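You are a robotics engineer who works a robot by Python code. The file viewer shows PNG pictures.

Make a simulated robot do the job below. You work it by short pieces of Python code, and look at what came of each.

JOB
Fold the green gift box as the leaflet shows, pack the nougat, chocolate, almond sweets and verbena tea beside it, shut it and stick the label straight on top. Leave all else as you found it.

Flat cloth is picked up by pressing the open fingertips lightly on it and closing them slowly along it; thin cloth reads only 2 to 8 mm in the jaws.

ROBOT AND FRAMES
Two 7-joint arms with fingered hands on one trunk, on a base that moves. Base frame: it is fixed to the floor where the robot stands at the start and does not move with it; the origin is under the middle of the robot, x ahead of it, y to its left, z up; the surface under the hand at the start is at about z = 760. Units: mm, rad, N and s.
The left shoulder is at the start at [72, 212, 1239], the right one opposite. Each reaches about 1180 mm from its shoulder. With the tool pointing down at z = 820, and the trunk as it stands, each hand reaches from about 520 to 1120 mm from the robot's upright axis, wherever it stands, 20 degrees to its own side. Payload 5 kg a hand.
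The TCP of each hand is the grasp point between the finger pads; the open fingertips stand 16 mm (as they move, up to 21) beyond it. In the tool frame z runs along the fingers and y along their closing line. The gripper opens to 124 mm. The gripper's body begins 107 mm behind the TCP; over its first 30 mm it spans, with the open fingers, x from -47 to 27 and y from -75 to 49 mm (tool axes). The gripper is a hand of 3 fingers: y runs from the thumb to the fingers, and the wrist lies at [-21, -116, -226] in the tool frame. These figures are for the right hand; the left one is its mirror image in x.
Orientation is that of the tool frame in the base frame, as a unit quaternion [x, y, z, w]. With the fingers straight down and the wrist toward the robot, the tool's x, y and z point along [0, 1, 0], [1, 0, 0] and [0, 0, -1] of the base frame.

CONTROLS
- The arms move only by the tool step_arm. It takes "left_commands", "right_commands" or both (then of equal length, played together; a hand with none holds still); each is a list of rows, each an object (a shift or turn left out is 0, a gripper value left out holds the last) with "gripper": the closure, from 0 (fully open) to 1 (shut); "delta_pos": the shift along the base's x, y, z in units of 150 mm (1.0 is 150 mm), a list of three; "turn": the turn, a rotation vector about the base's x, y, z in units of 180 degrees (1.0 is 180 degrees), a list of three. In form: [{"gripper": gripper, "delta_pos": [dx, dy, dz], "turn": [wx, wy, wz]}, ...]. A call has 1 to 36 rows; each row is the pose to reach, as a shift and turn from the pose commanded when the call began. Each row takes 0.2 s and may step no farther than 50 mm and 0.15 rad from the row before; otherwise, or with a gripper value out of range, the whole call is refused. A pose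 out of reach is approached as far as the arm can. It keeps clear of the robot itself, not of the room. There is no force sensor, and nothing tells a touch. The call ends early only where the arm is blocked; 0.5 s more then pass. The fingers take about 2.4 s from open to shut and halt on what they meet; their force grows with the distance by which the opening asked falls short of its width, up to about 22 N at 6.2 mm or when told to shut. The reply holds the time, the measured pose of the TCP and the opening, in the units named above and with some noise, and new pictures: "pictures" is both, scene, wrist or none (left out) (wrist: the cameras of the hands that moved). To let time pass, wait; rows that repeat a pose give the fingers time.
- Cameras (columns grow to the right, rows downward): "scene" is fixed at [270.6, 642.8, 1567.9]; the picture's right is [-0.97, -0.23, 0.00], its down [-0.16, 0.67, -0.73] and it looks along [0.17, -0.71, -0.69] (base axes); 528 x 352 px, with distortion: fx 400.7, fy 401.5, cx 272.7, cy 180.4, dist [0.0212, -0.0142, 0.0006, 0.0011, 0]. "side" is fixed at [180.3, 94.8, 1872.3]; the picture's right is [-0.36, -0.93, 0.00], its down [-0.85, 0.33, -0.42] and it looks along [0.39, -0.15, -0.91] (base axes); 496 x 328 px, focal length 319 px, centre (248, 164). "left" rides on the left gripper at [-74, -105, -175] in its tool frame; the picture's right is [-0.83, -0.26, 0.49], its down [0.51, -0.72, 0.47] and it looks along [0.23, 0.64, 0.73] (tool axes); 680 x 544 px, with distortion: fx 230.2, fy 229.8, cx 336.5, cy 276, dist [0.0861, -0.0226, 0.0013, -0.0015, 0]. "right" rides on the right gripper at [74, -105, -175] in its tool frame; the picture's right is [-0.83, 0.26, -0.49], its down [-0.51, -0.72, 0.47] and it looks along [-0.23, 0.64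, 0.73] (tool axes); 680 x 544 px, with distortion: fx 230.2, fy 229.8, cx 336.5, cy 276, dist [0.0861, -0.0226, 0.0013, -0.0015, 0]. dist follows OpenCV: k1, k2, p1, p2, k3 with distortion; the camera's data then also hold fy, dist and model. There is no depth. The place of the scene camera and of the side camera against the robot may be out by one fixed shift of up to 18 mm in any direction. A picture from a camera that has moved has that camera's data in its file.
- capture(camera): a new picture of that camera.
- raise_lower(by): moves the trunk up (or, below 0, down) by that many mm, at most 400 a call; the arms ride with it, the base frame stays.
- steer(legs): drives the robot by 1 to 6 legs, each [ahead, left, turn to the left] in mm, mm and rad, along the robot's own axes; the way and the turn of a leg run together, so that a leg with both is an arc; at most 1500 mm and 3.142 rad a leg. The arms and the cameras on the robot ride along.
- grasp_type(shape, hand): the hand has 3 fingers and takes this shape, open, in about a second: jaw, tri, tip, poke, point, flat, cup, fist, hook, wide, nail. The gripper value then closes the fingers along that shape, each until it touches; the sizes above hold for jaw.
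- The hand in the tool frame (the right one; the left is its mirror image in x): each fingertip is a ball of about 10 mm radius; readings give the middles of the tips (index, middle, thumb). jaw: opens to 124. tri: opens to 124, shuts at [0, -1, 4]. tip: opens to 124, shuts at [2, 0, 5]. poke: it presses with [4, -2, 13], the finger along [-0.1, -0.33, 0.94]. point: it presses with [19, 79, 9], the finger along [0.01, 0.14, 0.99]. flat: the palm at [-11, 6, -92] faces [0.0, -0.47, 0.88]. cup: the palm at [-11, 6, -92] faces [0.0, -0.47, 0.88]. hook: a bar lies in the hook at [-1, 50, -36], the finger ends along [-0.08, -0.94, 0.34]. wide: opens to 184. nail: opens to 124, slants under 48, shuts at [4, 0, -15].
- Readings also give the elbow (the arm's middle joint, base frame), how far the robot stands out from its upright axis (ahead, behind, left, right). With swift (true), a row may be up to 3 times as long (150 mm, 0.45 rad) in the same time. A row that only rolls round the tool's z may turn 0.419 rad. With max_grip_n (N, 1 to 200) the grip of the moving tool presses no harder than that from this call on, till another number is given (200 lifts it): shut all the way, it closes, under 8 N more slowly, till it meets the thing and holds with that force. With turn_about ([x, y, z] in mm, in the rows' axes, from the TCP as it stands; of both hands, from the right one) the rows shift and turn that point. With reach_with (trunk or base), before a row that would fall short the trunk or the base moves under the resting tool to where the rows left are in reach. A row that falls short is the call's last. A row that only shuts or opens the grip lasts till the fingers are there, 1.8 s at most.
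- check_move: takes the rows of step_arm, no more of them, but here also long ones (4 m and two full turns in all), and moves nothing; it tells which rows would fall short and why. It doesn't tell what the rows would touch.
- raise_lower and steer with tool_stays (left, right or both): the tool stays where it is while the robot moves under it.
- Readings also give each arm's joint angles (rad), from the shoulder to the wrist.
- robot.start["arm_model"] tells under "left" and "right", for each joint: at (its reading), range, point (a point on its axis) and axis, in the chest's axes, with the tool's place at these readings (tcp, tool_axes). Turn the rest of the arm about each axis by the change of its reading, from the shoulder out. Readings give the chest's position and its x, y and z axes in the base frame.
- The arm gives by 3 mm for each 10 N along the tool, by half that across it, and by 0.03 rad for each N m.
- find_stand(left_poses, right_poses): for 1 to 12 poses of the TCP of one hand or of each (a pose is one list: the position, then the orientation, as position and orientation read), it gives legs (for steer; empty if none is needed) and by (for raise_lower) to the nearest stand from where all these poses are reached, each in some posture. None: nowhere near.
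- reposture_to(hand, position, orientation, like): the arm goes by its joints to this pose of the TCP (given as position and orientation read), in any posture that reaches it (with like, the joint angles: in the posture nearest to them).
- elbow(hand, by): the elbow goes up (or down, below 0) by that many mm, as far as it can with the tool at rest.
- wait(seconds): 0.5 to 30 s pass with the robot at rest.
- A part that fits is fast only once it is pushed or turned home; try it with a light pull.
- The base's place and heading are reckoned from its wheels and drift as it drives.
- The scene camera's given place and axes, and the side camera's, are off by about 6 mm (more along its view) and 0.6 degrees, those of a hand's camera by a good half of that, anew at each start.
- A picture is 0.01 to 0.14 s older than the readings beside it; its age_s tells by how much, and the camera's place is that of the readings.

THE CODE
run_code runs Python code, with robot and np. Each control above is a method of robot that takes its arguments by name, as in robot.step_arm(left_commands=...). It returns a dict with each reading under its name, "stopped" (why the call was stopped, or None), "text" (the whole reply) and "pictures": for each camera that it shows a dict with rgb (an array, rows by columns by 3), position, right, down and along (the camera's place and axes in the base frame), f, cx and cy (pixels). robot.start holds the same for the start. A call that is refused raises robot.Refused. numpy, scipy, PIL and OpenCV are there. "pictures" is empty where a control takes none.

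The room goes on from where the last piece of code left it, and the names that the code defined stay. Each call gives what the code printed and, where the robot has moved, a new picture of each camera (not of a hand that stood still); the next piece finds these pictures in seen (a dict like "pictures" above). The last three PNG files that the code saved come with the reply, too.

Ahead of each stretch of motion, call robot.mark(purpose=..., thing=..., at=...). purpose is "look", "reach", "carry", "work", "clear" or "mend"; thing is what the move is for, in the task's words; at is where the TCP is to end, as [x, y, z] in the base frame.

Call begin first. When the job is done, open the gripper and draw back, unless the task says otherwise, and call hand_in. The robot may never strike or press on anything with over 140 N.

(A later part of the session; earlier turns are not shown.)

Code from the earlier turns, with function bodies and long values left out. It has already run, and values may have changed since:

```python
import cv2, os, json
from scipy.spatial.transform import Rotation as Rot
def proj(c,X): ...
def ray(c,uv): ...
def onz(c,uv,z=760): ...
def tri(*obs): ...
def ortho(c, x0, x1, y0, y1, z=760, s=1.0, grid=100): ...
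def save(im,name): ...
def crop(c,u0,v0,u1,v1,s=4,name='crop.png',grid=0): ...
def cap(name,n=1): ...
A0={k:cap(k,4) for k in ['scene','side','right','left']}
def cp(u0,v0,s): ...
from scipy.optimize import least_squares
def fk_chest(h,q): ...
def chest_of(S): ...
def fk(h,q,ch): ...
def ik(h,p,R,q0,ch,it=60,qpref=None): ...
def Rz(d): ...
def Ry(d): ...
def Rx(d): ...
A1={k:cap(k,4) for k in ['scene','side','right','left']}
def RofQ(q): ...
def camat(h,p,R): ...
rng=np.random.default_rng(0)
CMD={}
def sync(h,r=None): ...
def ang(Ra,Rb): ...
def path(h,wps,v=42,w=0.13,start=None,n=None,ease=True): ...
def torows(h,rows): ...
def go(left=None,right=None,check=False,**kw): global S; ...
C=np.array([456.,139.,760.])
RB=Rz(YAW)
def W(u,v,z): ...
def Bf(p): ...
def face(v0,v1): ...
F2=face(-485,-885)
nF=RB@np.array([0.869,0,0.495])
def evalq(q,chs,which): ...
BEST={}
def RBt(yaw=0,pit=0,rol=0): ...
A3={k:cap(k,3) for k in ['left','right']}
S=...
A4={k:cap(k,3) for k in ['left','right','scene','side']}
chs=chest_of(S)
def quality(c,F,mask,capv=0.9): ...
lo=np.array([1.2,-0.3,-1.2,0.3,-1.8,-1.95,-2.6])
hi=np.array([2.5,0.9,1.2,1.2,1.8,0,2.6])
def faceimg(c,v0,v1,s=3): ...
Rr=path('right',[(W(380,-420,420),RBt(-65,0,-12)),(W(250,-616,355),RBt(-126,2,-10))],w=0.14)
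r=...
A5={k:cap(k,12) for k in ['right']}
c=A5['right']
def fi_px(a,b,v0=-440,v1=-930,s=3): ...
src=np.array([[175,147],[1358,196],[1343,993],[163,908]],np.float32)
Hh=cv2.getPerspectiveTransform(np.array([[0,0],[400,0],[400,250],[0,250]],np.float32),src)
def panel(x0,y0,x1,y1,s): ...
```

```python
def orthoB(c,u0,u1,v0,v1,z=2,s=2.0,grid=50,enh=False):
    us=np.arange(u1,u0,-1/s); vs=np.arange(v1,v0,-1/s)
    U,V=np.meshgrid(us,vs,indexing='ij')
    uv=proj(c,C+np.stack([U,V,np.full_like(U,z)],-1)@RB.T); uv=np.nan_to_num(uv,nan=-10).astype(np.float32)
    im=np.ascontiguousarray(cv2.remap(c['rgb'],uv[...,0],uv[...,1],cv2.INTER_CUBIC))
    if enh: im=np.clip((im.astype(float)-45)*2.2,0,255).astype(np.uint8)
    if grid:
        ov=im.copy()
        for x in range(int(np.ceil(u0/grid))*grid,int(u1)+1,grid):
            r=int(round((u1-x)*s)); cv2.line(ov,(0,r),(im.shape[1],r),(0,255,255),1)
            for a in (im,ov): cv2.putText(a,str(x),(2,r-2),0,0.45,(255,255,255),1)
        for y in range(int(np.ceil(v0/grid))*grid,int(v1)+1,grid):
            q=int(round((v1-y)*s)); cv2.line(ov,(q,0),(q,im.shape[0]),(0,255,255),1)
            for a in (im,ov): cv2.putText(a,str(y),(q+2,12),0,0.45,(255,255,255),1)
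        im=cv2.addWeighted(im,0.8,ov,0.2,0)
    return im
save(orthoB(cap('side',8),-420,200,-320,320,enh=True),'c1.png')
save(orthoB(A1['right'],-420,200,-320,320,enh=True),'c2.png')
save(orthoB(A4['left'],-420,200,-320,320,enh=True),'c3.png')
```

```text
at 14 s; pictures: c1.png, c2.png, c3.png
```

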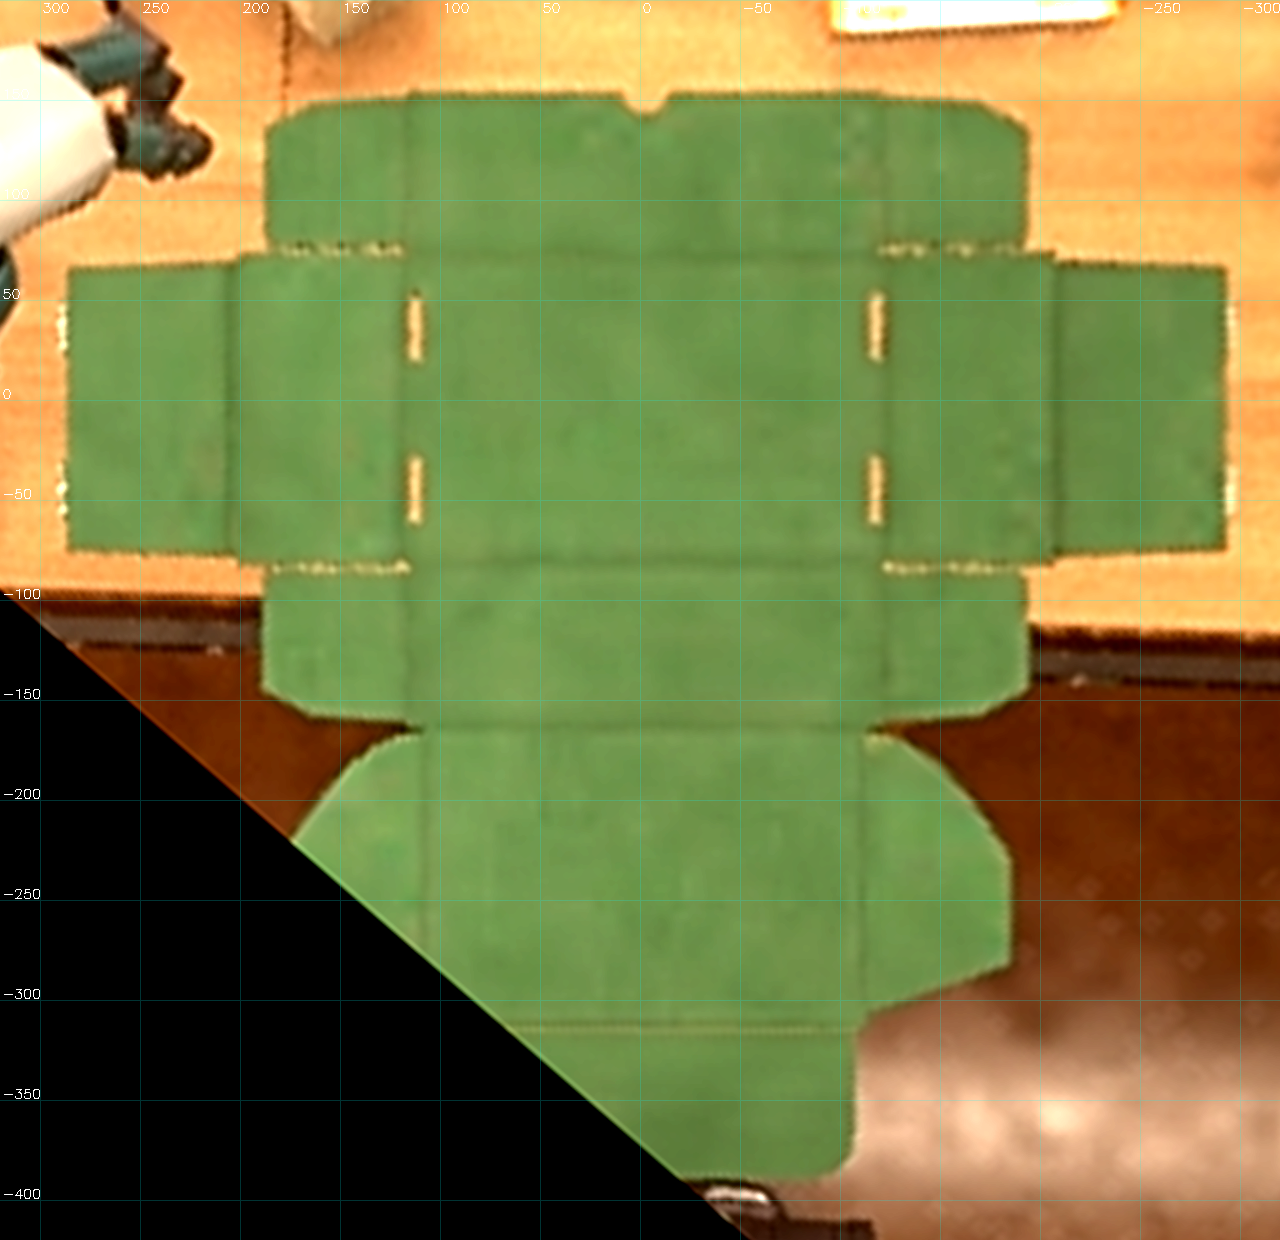

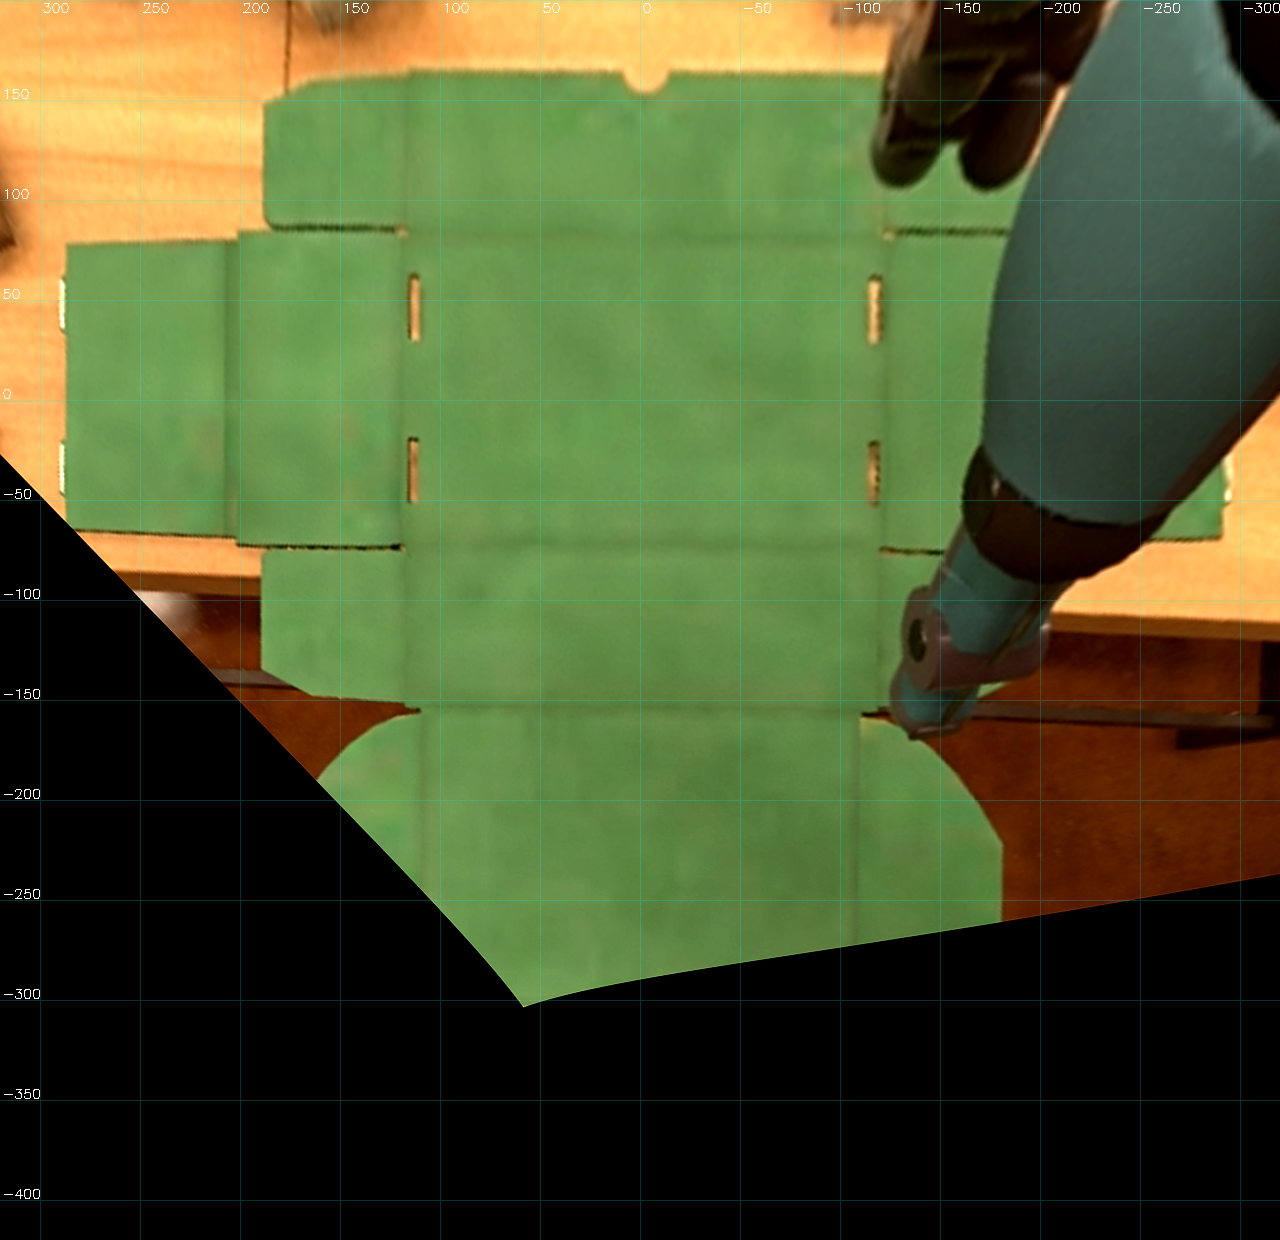

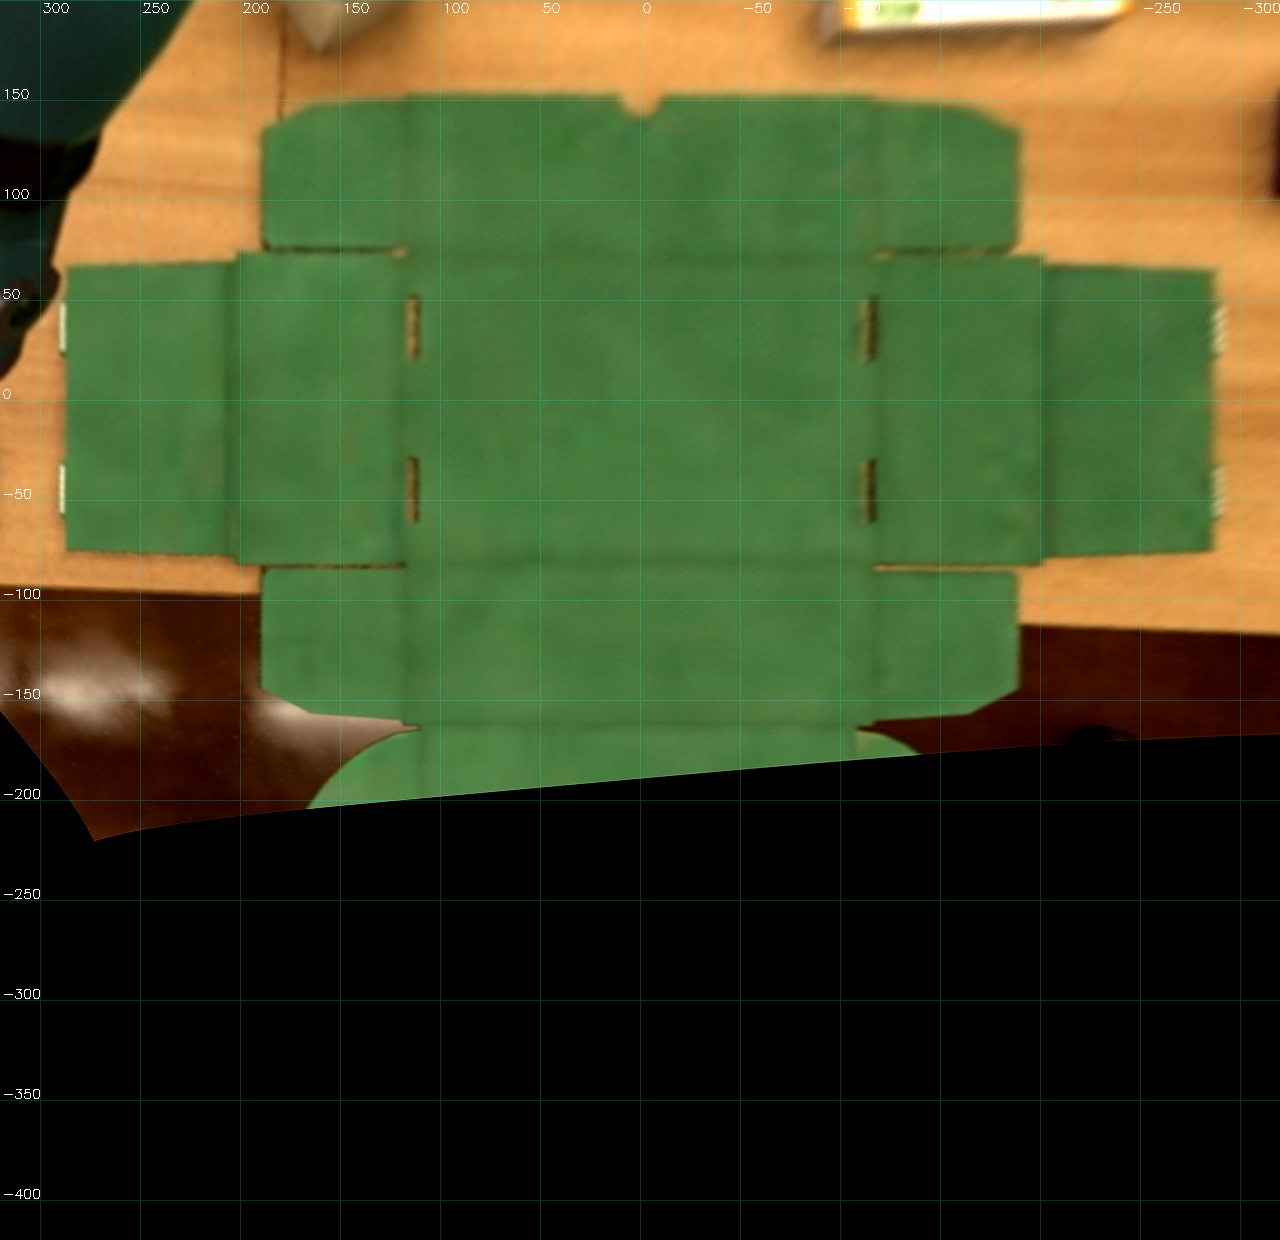

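```python
robot.mark(purpose="reach",thing="green gift box: front wall (right), base (left)",at=W(135,-40,70).tolist())
r=robot.grasp_type(shape='nail',hand='right'); print(r['right_fingertips'],r['right_opening'])
r=robot.grasp_type(shape='poke',hand='left'); S=r; print(r['left_fingertips'],r['left_opening'])
print(r['text'])
Rr=path('right',[(W(200,-400,370),RBt(-60,0,-6),0.2),(W(140,-170,230),RBt(-10,0,0),0.55),(W(135,-40,70),RBt(0,0,0),0.68)],w=0.14)
L=path('left',[(W(-10,85,70),RBt(-90,-25,0))],n=len(Rr))
print(len(Rr))
r=go(left=L,right=Rr,check=True)
```

```text
[[0.9, 66.5, 4.7], [-12.4, -3.9, -51.9], [0.4, -72.4, 1.5]] 119.1
[[-3.0, 8.1, 6.4], [12.9, -3.4, -54.9], [-14.2, -0.1, -47.3]] 0.0
time: 16.6
left_position: [389.9, 385.6, 921.5]
left_orientation: [0.819, 0.573, 0.002, 0.001]
left_opening: 0.0
left_shape: poke
left_fingertips: [[-3.0, 8.1, 6.4], [12.9, -3.4, -54.9], [-14.2, -0.1, -47.3]]
left_joint angles: [0.756, 0.768, -0.122, 2.197, 1.047, -1.518, -0.065]
left_elbow: [-80.4, 517.9, 915.5]
right_position: [900.7, -356.9, 1115.2]
right_orientation: [0.986, -0.139, -0.084, -0.03]
right_opening: 119.1
right_shape: nail
right_fingertips: [[0.9, 66.5, 4.7], [-13.2, -4.5, -57.2], [0.4, -72.4, 1.5]]
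right_joint angles: [2.29, 0.611, -2.004, 0.552, 1.431, -2.011, 1.92]
right_elbow: [513.4, -330.6, 1325.1]
trunk travel left (down, up): [-433.0, 130.0]
robot x, y, heading: [-90.4, -60.5, 0.35]
stands out: [1003.0, 260.0, 637.0, 681.0]
chest position: [-39.6, -42.5, 1247.4]
chest axes: [[0.8371, 0.2998, -0.4576], [-0.3372, 0.9414, -0.0001], [0.4308, 0.1544, 0.8892]]
21
every row is in reach
left fingertips at the last pose, as now bent (base frame): [[419.0, 205.0, 828.0], [422.0, 245.0, 879.0], [400.0, 230.0, 873.0]]
right fingertips at the last pose, as now bent (base frame): [[659.0, 170.0, 826.0], [597.0, 133.0, 887.0], [529.0, 122.0, 828.0]]
at 17 s; pictures: scene, right, left, side
```

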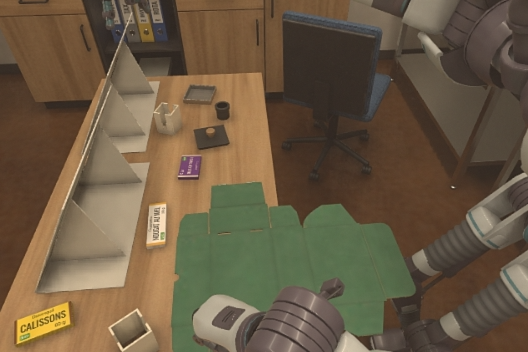

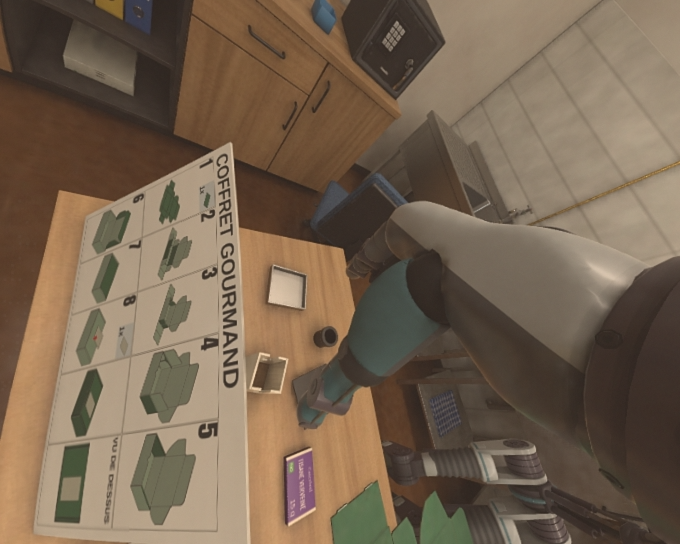

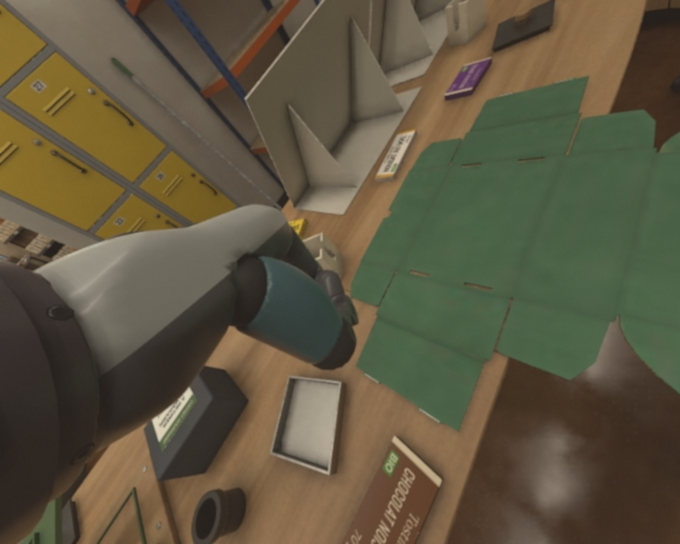

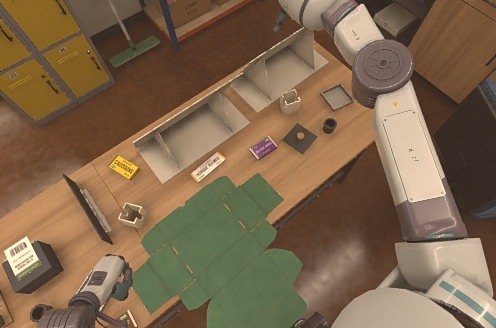

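```python
r=go(left=L,right=Rr)
print(r['text'])
A6={k:cap(k,4) for k in ['left','right','scene','side']}
save(orthoB(A6['right'],-200,250,-320,320,enh=True),'c1.png')
save(orthoB(A6['left'],-200,250,-320,320,enh=True),'c2.png')
```

```text
left at [418.7, 215.1, 830.2] err [ 0.9 -0.5  0.2] rot err 0.005 open 0.0 q [0.724, 0.541, -0.271, 1.934, 1.574, -1.396, -0.998]
right at [599.7, 147.5, 828.9] err [ 3.1  0.4 -1.1] rot err 0.003 open 40.1 q [2.089, 0.576, -2.021, 1.934, 0.733, -1.133, 1.681]
time: 21.9
left_position: [418.7, 215.1, 830.2]
left_orientation: [0.961, 0.17, 0.037, 0.213]
left_opening: 0.0
left_shape: poke
left_fingertips: [[-3.8, 1.4, 3.8], [12.5, -4.1, -57.1], [-7.7, -4.7, -49.7]]
left_joint angles: [0.724, 0.541, -0.271, 1.934, 1.574, -1.396, -0.998]
left_elbow: [-50.9, 434.5, 839.8]
right_position: [599.7, 147.5, 828.9]
right_orientation: [0.576, 0.818, -0.001, 0.0]
right_opening: 40.1
right_shape: nail
right_fingertips: [[3.9, 28.9, -14.7], [-13.2, -4.5, -57.2], [2.4, -31.0, -17.0]]
right_joint angles: [2.089, 0.576, -2.021, 1.934, 0.733, -1.133, 1.681]
right_elbow: [521.8, -313.5, 1236.1]
left joints allow a turn about the tool's z of: [2.618, -2.618]
right joints allow a turn about the tool's z of: [1.745, -0.873]
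trunk travel left (down, up): [-433.0, 130.0]
robot x, y, heading: [-90.4, -60.5, 0.35]
stands out: [800.0, 260.0, 540.0, 533.0]
chest position: [-37.7, -41.6, 1244.5]
chest axes: [[0.8352, 0.2992, -0.4615], [-0.3372, 0.9414, 0.0001], [0.4345, 0.1555, 0.8871]]
at 22 s; pictures: scene, right, left, side, c1.png, c2.png
```

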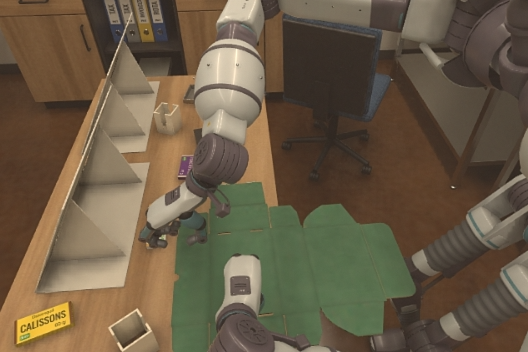

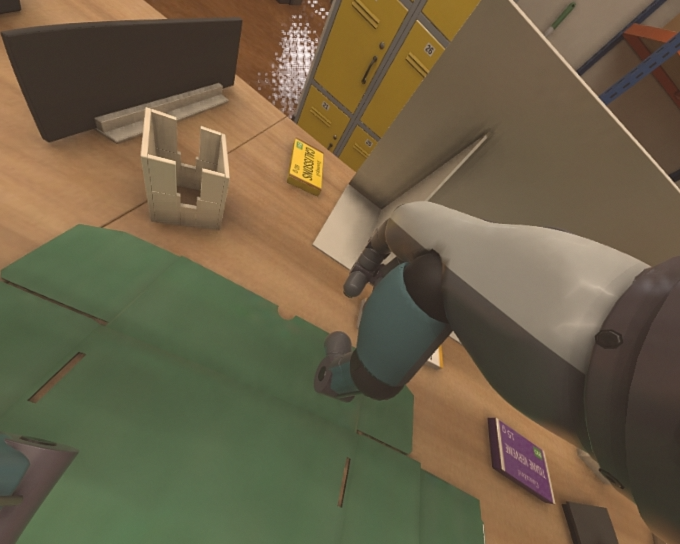

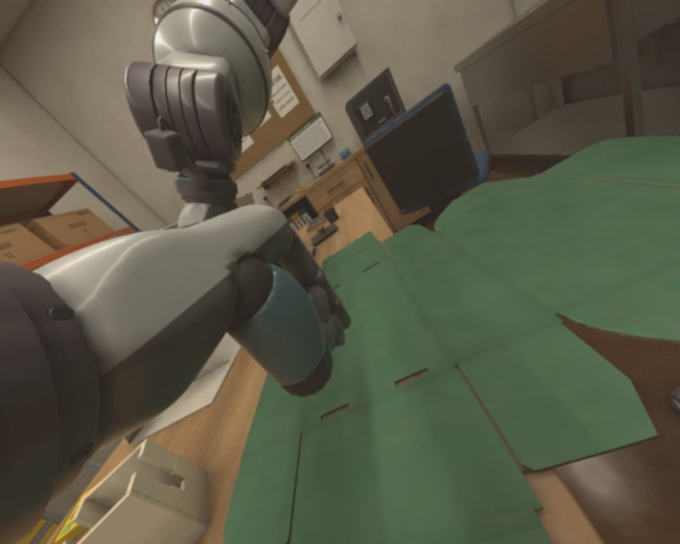

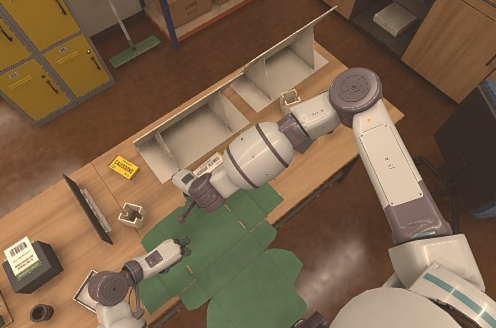

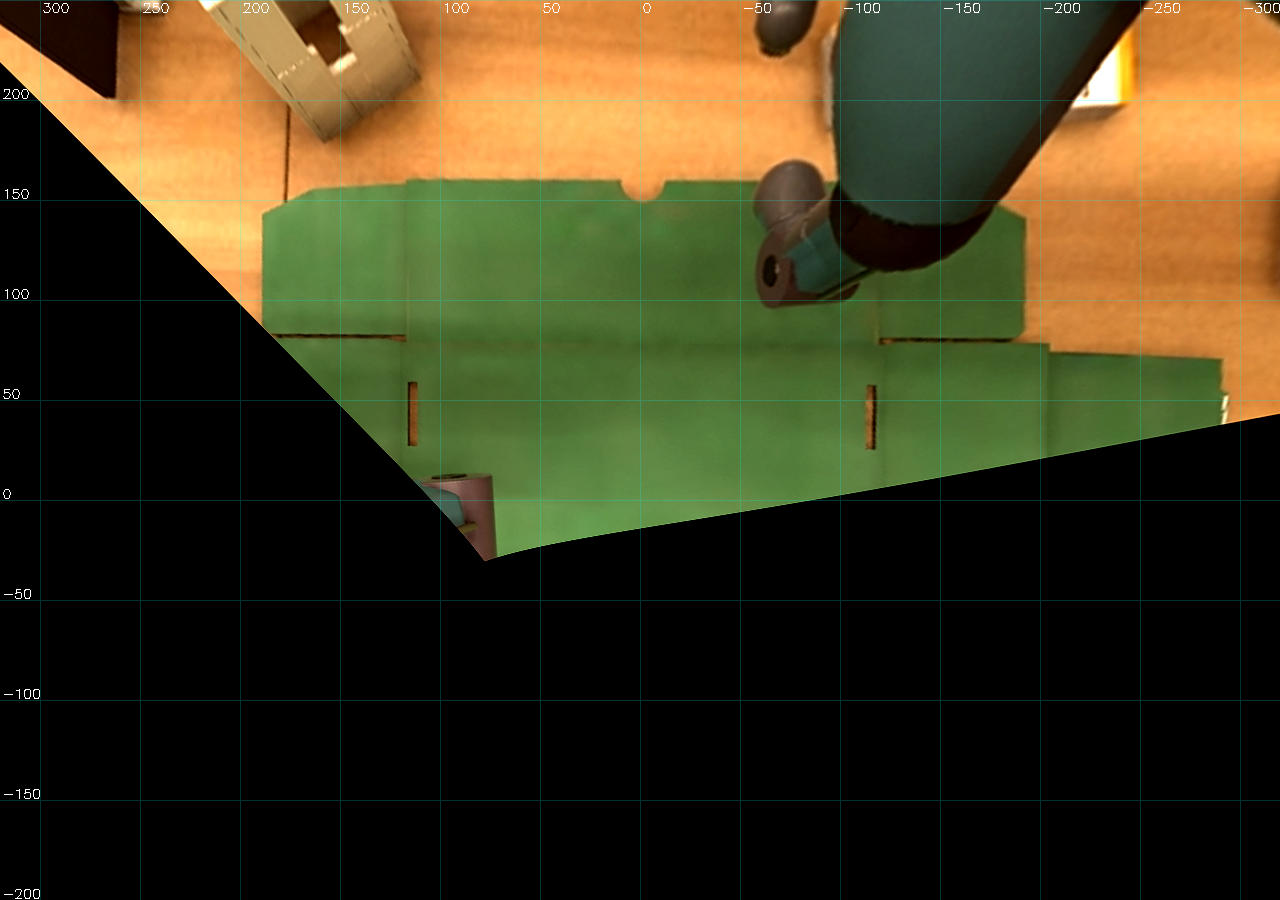

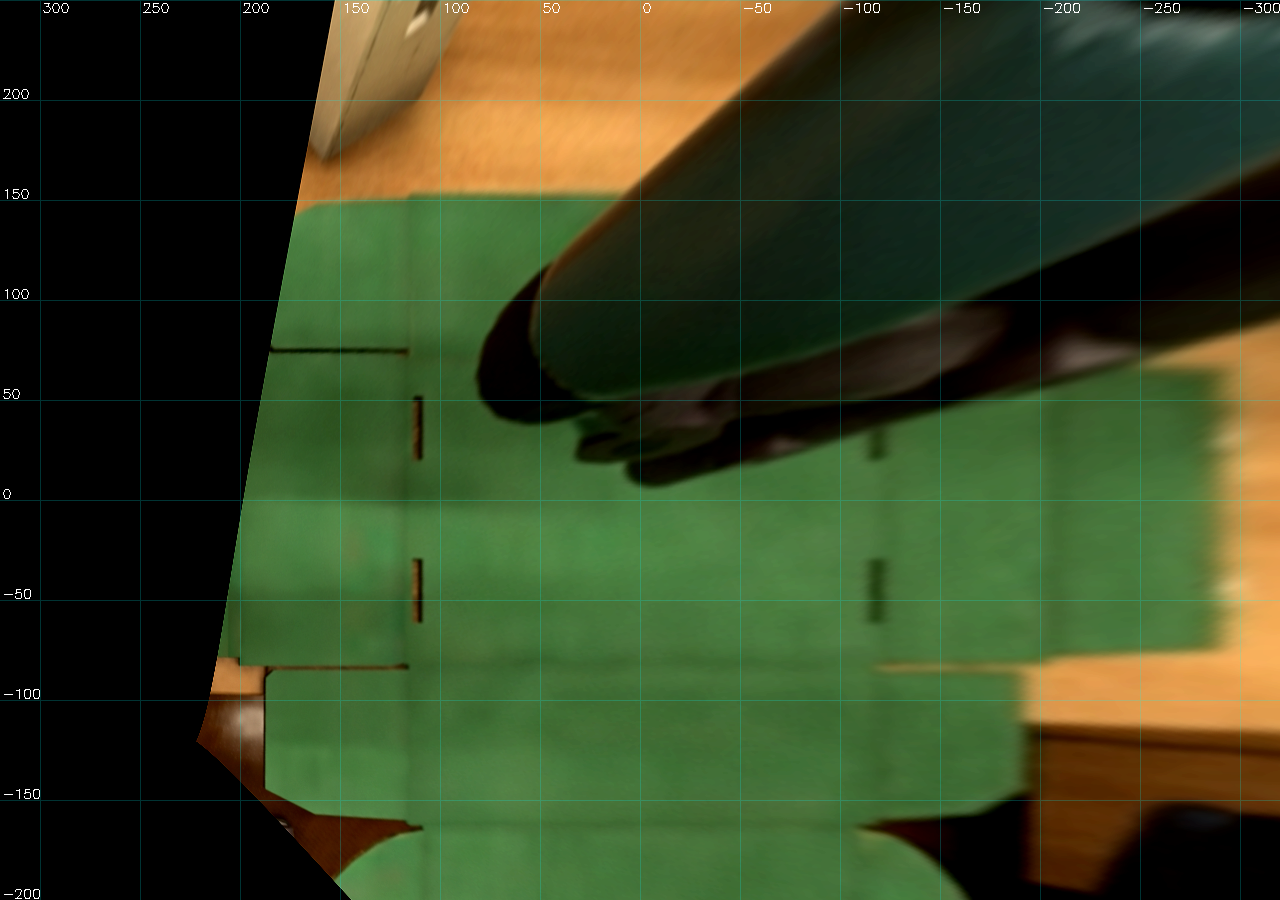

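```python
from scipy.ndimage import map_coordinates, gaussian_filter
DN=['uf','ve','vi','wo','wi0','wi1','s0','s1','su0','su1','t','ue']
D0=np.array([157.5,190,288,78,74,71,111,116.5,25,57,2.0,154.5])
def segs(D):
    uf,ve,vi,wo,wi0,wi1,s0,s1,su0,su1,t,ue=D; out=[]
    for s in (1,-1):
        out+=[((uf,16*s),(uf,112*s),(1,0),10),((90,ve*s),(134,ve*s),(0,s),5),((ue+0.5,124*s),(ue-1,160*s),(1,0),4)]
        for a,b in ((-66,-58),(-22,22),(58,66)): out.append(((a,vi*s),(b,vi*s),(0,s),2 if abs(a)>30 else 5))
        for e in (1,-1):
            out+=[((e*(wi0-0.3),212*s),(e*(wi1+0.2),283*s),(e,0),8)]
            out+=[((e*(su0+4),s0*s),(e*(su1-4),s0*s),(0,s),-3),((e*(su0+4),s1*s),(e*(su1-4),s1*s),(0,-s),-3)]
    return out
def samples(D):
    P=[];N=[];K=[]
    for a,b,n,k in segs(D):
        for f in np.linspace(0,1,abs(k)): P.append(np.array(a)*(1-f)+np.array(b)*f);N.append(n);K.append(k>0)
    return np.array(P),np.array(N,float),np.array(K)
def corr(c,e):
    c=dict(c); M=np.stack([c['right'],c['down'],c['along']],1)
    c['position']=np.array(c['position'])+M@e[:3]; M=M@Rot.from_rotvec(e[3:6]/1000).as_matrix()
    c['right'],c['down'],c['along']=M.T; return c
def odo(c,o):
    c=dict(c); R=Rot.from_rotvec([0,0,o[2]/1000]).as_matrix()
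    c['position']=R@(np.array(c['position'])-C)+C+np.array([o[0],o[1],0])
    for k in ('right','down','along'): c[k]=R@np.array(c[k])
    return c
VIEWS=[('right',0,A0['right']),('left',0,A0['left']),('right',1,A1['right']),('left',1,A1['left']),('left',1,A3['left']),('left',2,A4['left']),('right',2,A5['right']),('right',2,A6['right']),('left',2,A6['left']),('scene',2,A4['scene']),('side',2,A4['side'])]
CI={'right':0,'left':1,'scene':2,'side':3}
def unpack(x,nv): return x[:24].reshape(4,6),np.vstack([x[24:30].reshape(2,3),np.zeros(3)]),x[30:34],x[34:46],x[46:].reshape(nv,6)
def vcam(x,i,V):
    E,O,B,D,PN=unpack(x,len(V)); n,k,c=V[i]; return odo(corr(c,E[CI[n]]+PN[i]),O[k])
def mpts(x,c,V,off=0):
    E,O,B,D,PN=unpack(x,len(V)); P,N,K=samples(D); R=RB@Rz(B[2]); o=C+RB@np.array([B[0],B[1],B[3]])
    cb=R.T@(c['position']-o); facing=((cb[:2]-P)*N).sum(1)>0
    return np.c_[P+off*N,np.where(facing,0,D[10])]@R.T+o,K
def detect(x,i,V,rad):
    c=vcam(x,i,V); X,K=mpts(x,c,V); uv=proj(c,X); uv1=proj(c,mpts(x,c,V,1.0)[0])
    E,O,B,D,PN=unpack(x,len(V)); P,N,_=samples(D); R=RB@Rz(B[2]); Tn=np.c_[-N[:,1],N[:,0],0*N[:,0]]@R.T
    tg=proj(c,X+Tn)-uv; im=c['rgb'].astype(float); out=[]
    for j in range(len(X)):
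        if np.isnan(uv[j]).any() or np.isnan(tg[j]).any() or not(8<uv[j,0]<im.shape[1]-8 and 8<uv[j,1]<im.shape[0]-8): continue
        t=tg[j]/np.linalg.norm(tg[j]); n=np.array([-t[1],t[0]]); sc=n@(uv1[j]-uv[j]); n*=np.sign(sc); sc=abs(sc)
        if not K[j] and (sc<0.9 or rad>3): continue
        R_=max(rad*sc,2.0); ss=np.arange(-R_-3,R_+3.01,0.25)
        pr=np.mean([[map_coordinates(im[...,k],[(uv[j,1]+ss*n[1]+a*t[1]),(uv[j,0]+ss*n[0]+a*t[0])],order=1,mode='nearest') for k in range(3)] for a in (-1,0,1)],0)
        g=np.gradient(gaussian_filter(pr[0],2)); g[:12]=0;g[-12:]=0; m=np.argmax(g)
        if m<12 or m>len(ss)-13: continue
        ins=pr[:,m-12]; ou=pr[:,m+10]
        if g[m]<2.5 or ins[1]<ins[0]*1.08 or ins[1]<ins[2]*1.15 or ou[0]<ou[1]*1.12 or ou[0]<115: continue
        w=np.clip(g[m-5:m+6],0,None)**2; s0=(ss[m-5:m+6]*w).sum()/w.sum()
        out.append((j,*(uv[j]+s0*n),*n))
    return np.array(out).reshape(-1,5)
def calib(V,x=None,extra=None):
    nv=len(V)
    if x is None: x=np.r_[np.zeros(34),D0,np.zeros(6*nv)]
    x=np.r_[x,np.zeros(46+6*nv-len(x))]
    x0=np.r_[np.zeros(34),D0,np.zeros(6*nv)]
    sig=np.r_[[2.5,2.5,2.5,4,4,4]*2,[12,12,12,10,10,10]*2,[10,10,15]*2,20,20,3,2.0,[2]*10,0.5,2,[0.5,0.5,0.5,1.5,1.5,1.5]*nv]
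    for rad in (14,6,3,2.5):
        obs=[detect(x,i,V,rad) for i in range(nv)]
        def res(x):
            r=[(x-x0)/sig]
            for i,o in enumerate(obs):
                if len(o)==0: continue
                c=vcam(x,i,V); uv=proj(c,mpts(x,c,V)[0])[o[:,0].astype(int)]
                e=((uv-o[:,1:3])*o[:,3:5]).sum(1)/0.6; r.append(np.nan_to_num(e/(1+(e/3)**2)**0.25))
            if extra: r.append(extra(x))
            return np.concatenate(r)
        so=least_squares(res,x,x_scale=sig,max_nfev=15); x=so.x
    cov=np.linalg.inv(so.jac.T@so.jac); E,O,B,D,PN=unpack(x,nv)
    print([len(o) for o in obs],'rms',np.sqrt(np.mean(so.fun[len(x):]**2)))
    print('E',E);print('O',O);print('B',np.round(B,2).tolist(),'+-',np.sqrt(np.diag(cov))[30:34]);print(dict(zip(DN,np.round(D,1).tolist())))
    return x
XC=calib(VIEWS)
```

```text
[53, 13, 57, 47, 62, 85, 18, 38, 33, 56, 83] rms 0.21208769167365132
E [[-0.2  2.1 -2.1 -1.8 -7.1 -5.1]
 [-3.1  0.2 -0.3 -0.3  0.8 -1.8]
 [ 4.6  4.6  8.6 -7.4  5.4  5.1]
 [-0.7  1.5  5.8 -0.4 -2.4  2.1]]
O [[-0.7 -0.1 -0.8]
 [-0.2  0.4  0.8]
 [ 0.   0.   0. ]]
B [-2.23, -0.17, -0.04, 0.15] +- [0.7 0.8 0.1 1.3]
{'uf': 157.9, 've': 190.4, 'vi': 288.5, 'wo': 78.0, 'wi0': 74.3, 'wi1': 71.2, 's0': 112.6, 's1': 117.1, 'su0': 25.0, 'su1': 57.0, 't': 2.3, 'ue': 154.5}
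at 22 s; pictures: none, as the robot has not moved
```

```python
EC=unpack(XC,len(VIEWS))[0].copy()
C_old=C.copy(); C=C+RB@np.array([-2.2,-0.2,0]); print(C)
def capc(name,n=3): return corr(cap(name,n),EC[CI[name]])
def mir(P,s): return [(a,b*s) for a,b in P]
PAN={}  # name: parent, hinge point, axis (positive folds up/inward), polygon
PAN['base']=(None,None,None,[(76.5,120),(76.5,-120),(-76.5,-120),(-76.5,120)])
PAN['front']=('base',(76.5,0),(0,-1),[(76.5,118),(158,118),(158,11),(150,8),(147,0),(150,-8),(158,-11),(158,-118),(76.5,-118)])
PAN['back']=('base',(-76.5,0),(0,1),[(-76.5,118),(-158.5,118),(-158.5,-118),(-76.5,-118)])
PAN['lid']=('back',(-158.5,0),(0,1),[(-158.5,110),(-310,110),(-310,-110),(-158.5,-110)])
PAN['tuck']=('lid',(-310,0),(0,1),[(-310,107),(-372,106),(-383,100),(-387,88),(-387,-88),(-383,-100),(-372,-106),(-310,-107)])
for s,n in ((1,'L'),(-1,'R')):
    ear=[(81,118),(155.5,118),(153,165),(139,190.4),(84,190.4),(81,187)]
    PAN['earF'+n]=('front',(0,118*s),(s,0),mir(ear,s))
    PAN['earB'+n]=('back',(0,118*s),(s,0),mir([(-a,b) for a,b in ear],s))
    PAN['side'+n]=('base',(0,120*s),(s,0),mir([(78,120),(78,202),(-78,202),(-78,120)],s))
    PAN['top'+n]=('side'+n,(0,202*s),(s,0),mir([(74.3,202),(74.3,208),(-74.3,208),(-74.3,202)],s))
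    PAN['in'+n]=('top'+n,(0,208*s),(s,0),mir([(74.3,208),(71.2,288.5),(-71.2,288.5),(-74.3,208)],s))
    PAN['dust'+n]=('lid',(0,110*s),(s,0),mir([(-161,110),(-165,130),(-178,148),(-200,168),(-226,183),(-278,183),(-304,110)],s))
ST={k:0.0 for k in PAN}; ST.update(u=0.0,v=0.0,yaw=0.0,back=-2.0,lid=-4.0)
def frames(st):
    T={'base':(Rz(st['yaw']),np.array([st['u'],st['v'],1.15]))}
    for k,(par,hp,ax,_) in PAN.items():
        if par is None: continue
        Rp,tp=T[par]; Rk=Rot.from_rotvec(np.radians(st[k])*np.array([*ax,0.])).as_matrix(); h=np.array([*hp,0.])
        T[k]=(Rp@Rk,tp+Rp@(h-Rk@h))
    return T
def ppt(st,k,u,v,off=0):
    R,t=frames(st)[k]; return R@np.array([u,v,off],float)+t
def polys(st):
    T=frames(st); return {k:np.c_[np.array(PAN[k][3],float),np.zeros(len(PAN[k][3]))]@T[k][0].T+T[k][1] for k in PAN}
def overlay(c,st,name,box=None,s=2,only=None,pts=None,enh=1.0):
    im=c['rgb']; box=box or (0,0,im.shape[1],im.shape[0]); a=crop(im,*box,s=s,name=None)
    if enh!=1: a=np.clip((a.astype(float)-25)*enh,0,255).astype(np.uint8)
    ov=a.copy()
    def px(X): return (proj(c,C+np.atleast_2d(X)@RB.T)-np.array(box[:2])+0.5)*s-0.5
    for k,Pp in (polys(st).items() if st else []):
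        if only is not None and k not in only: continue
        for i in range(len(Pp)):
            uv=px(np.linspace(Pp[i],Pp[(i+1)%len(Pp)],8)); uv=uv[~np.isnan(uv).any(1)]
            if len(uv)>1: cv2.polylines(ov,[(uv*16).astype(np.int32)],False,(255,255,0),1,cv2.LINE_AA,4)
    for X in (pts if pts is not None else []):
        uv=px(X)[0]
        if not np.isnan(uv).any(): cv2.circle(ov,(int(uv[0]),int(uv[1])),3,(255,0,0),-1)
    a=cv2.addWeighted(a,0.4,ov,0.6,0)
    if name: save(a,name)
    return a
def tips(h,r=None):
    r=r or S; R=RofQ(r[h+'_orientation']); return np.array([Bf(np.array(r[h+'_position'])+R@np.array(t)) for t in r[h+'_fingertips']])
cr=corr(A6['right'],EC[0])
overlay(cr,None,'c1.png',(290,230,410,420),s=7,pts=tips('right'),enh=1.8)
overlay(corr(A6['scene'],EC[2]),ST,'c2.png',(120,150,430,352),s=4.5,pts=list(tips('right'))+list(tips('left')))
print(tips('right'),tips('left'))
```

```text
[454.  138.1 760. ]
[[169.2 -36.6  83.5]
 [135.9 -53.6 126.1]
 [109.3 -38.   85.9]] [[-10.9  81.5  67.4]
 [  5.3 112.3 120.2]
 [-14.9 109.7 113.3]]
at 22 s; pictures: c1.png, c2.png
```

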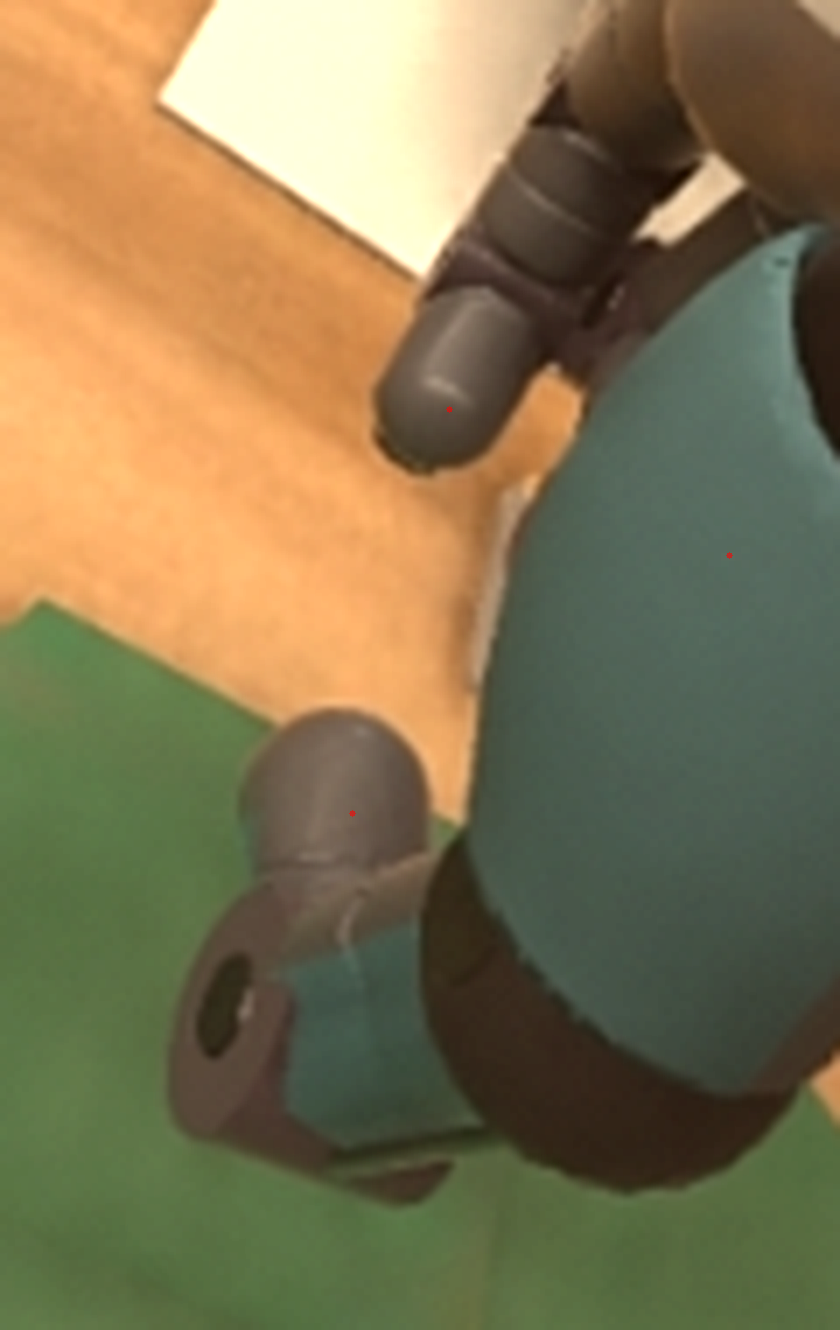

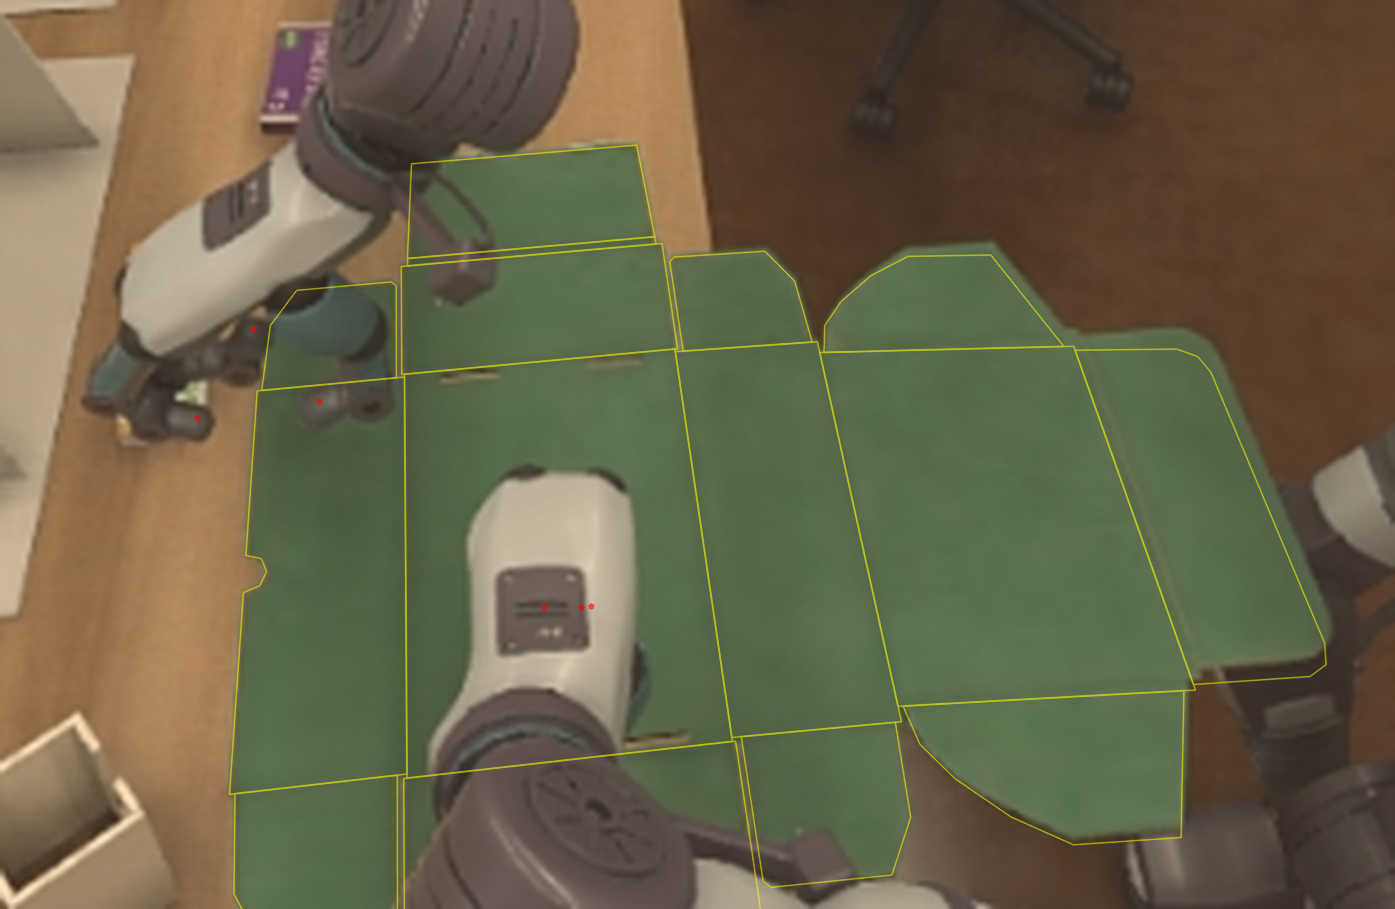

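```python
OFF={'poke':np.array([3.8,1.4,3.8]),'nail_i':np.array([3.9,28.9,-14.7]),'nail_t':np.array([2.4,-31,-17.])}
def at(h,off,tip,R,g=None):
    o=np.array(OFF[off] if isinstance(off,str) else off,float)*( [-1,1,1] if h=='left' else 1)
    return (W(*tip)-R@o,R,g)
RH=RBt(-90,-25,0)
RN=RBt(0,5,0)
print((RB.T@RN@OFF['nail_i']),(RB.T@RN@OFF['nail_t']))
robot.mark(purpose="reach",thing="green gift box: hold the base, nail to the front wall's edge",at=at('right','nail_i',(175,-35,9),RN)[0].tolist())
L=path('left',[at('left','poke',(-5,72,20),RH)],n=3)+[at('left','poke',(-5,72,z),RH,0) for z in (13,9,8.5,8.5)]
Rr=path('right',[at('right','nail_i',(175,-35,22),RN)],n=3)+[at('right','nail_i',(175,-35,z),RN,0.68) for z in (15,11,9,9)]
r=go(left=L,right=Rr)
print(tips('right'),tips('left'),r['right_fingertips'],r['left_fingertips'])
cr=capc('right'); overlay(cr,ST,'c1.png',(260,220,440,420),s=6,pts=tips('right'),enh=1.6)
```

```text
[30.1  3.9 12.1] [-29.4   2.4  19.6]
left at [428.0, 209.0, 773.4] err [0.5 0.9 2. ] rot err 0.006 open 0.0 q [0.688, 0.506, -0.307, 1.834, 1.543, -1.358, -1.115]
right at [603.1, 150.2, 757.0] err [-0.4 -0.4  0.1] rot err 0.003 open 39.9 q [1.991, 0.529, -2.053, 1.799, 0.757, -1.035, 1.646]
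[[174.6 -35.1   9.8]
 [144.9 -52.4  54.3]
 [115.  -36.7  16.6]] [[ -4.2  72.6  10.6]
 [ 12.  103.6  63.3]
 [ -8.3 101.3  56.5]] [[4.1, 29.0, -15.4], [-13.2, -4.5, -57.2], [2.4, -31.0, -17.0]] [[-3.8, 1.4, 3.8], [12.5, -4.1, -57.1], [-7.8, -5.0, -50.0]]
at 24 s; pictures: scene, right, left, side, c1.png
```

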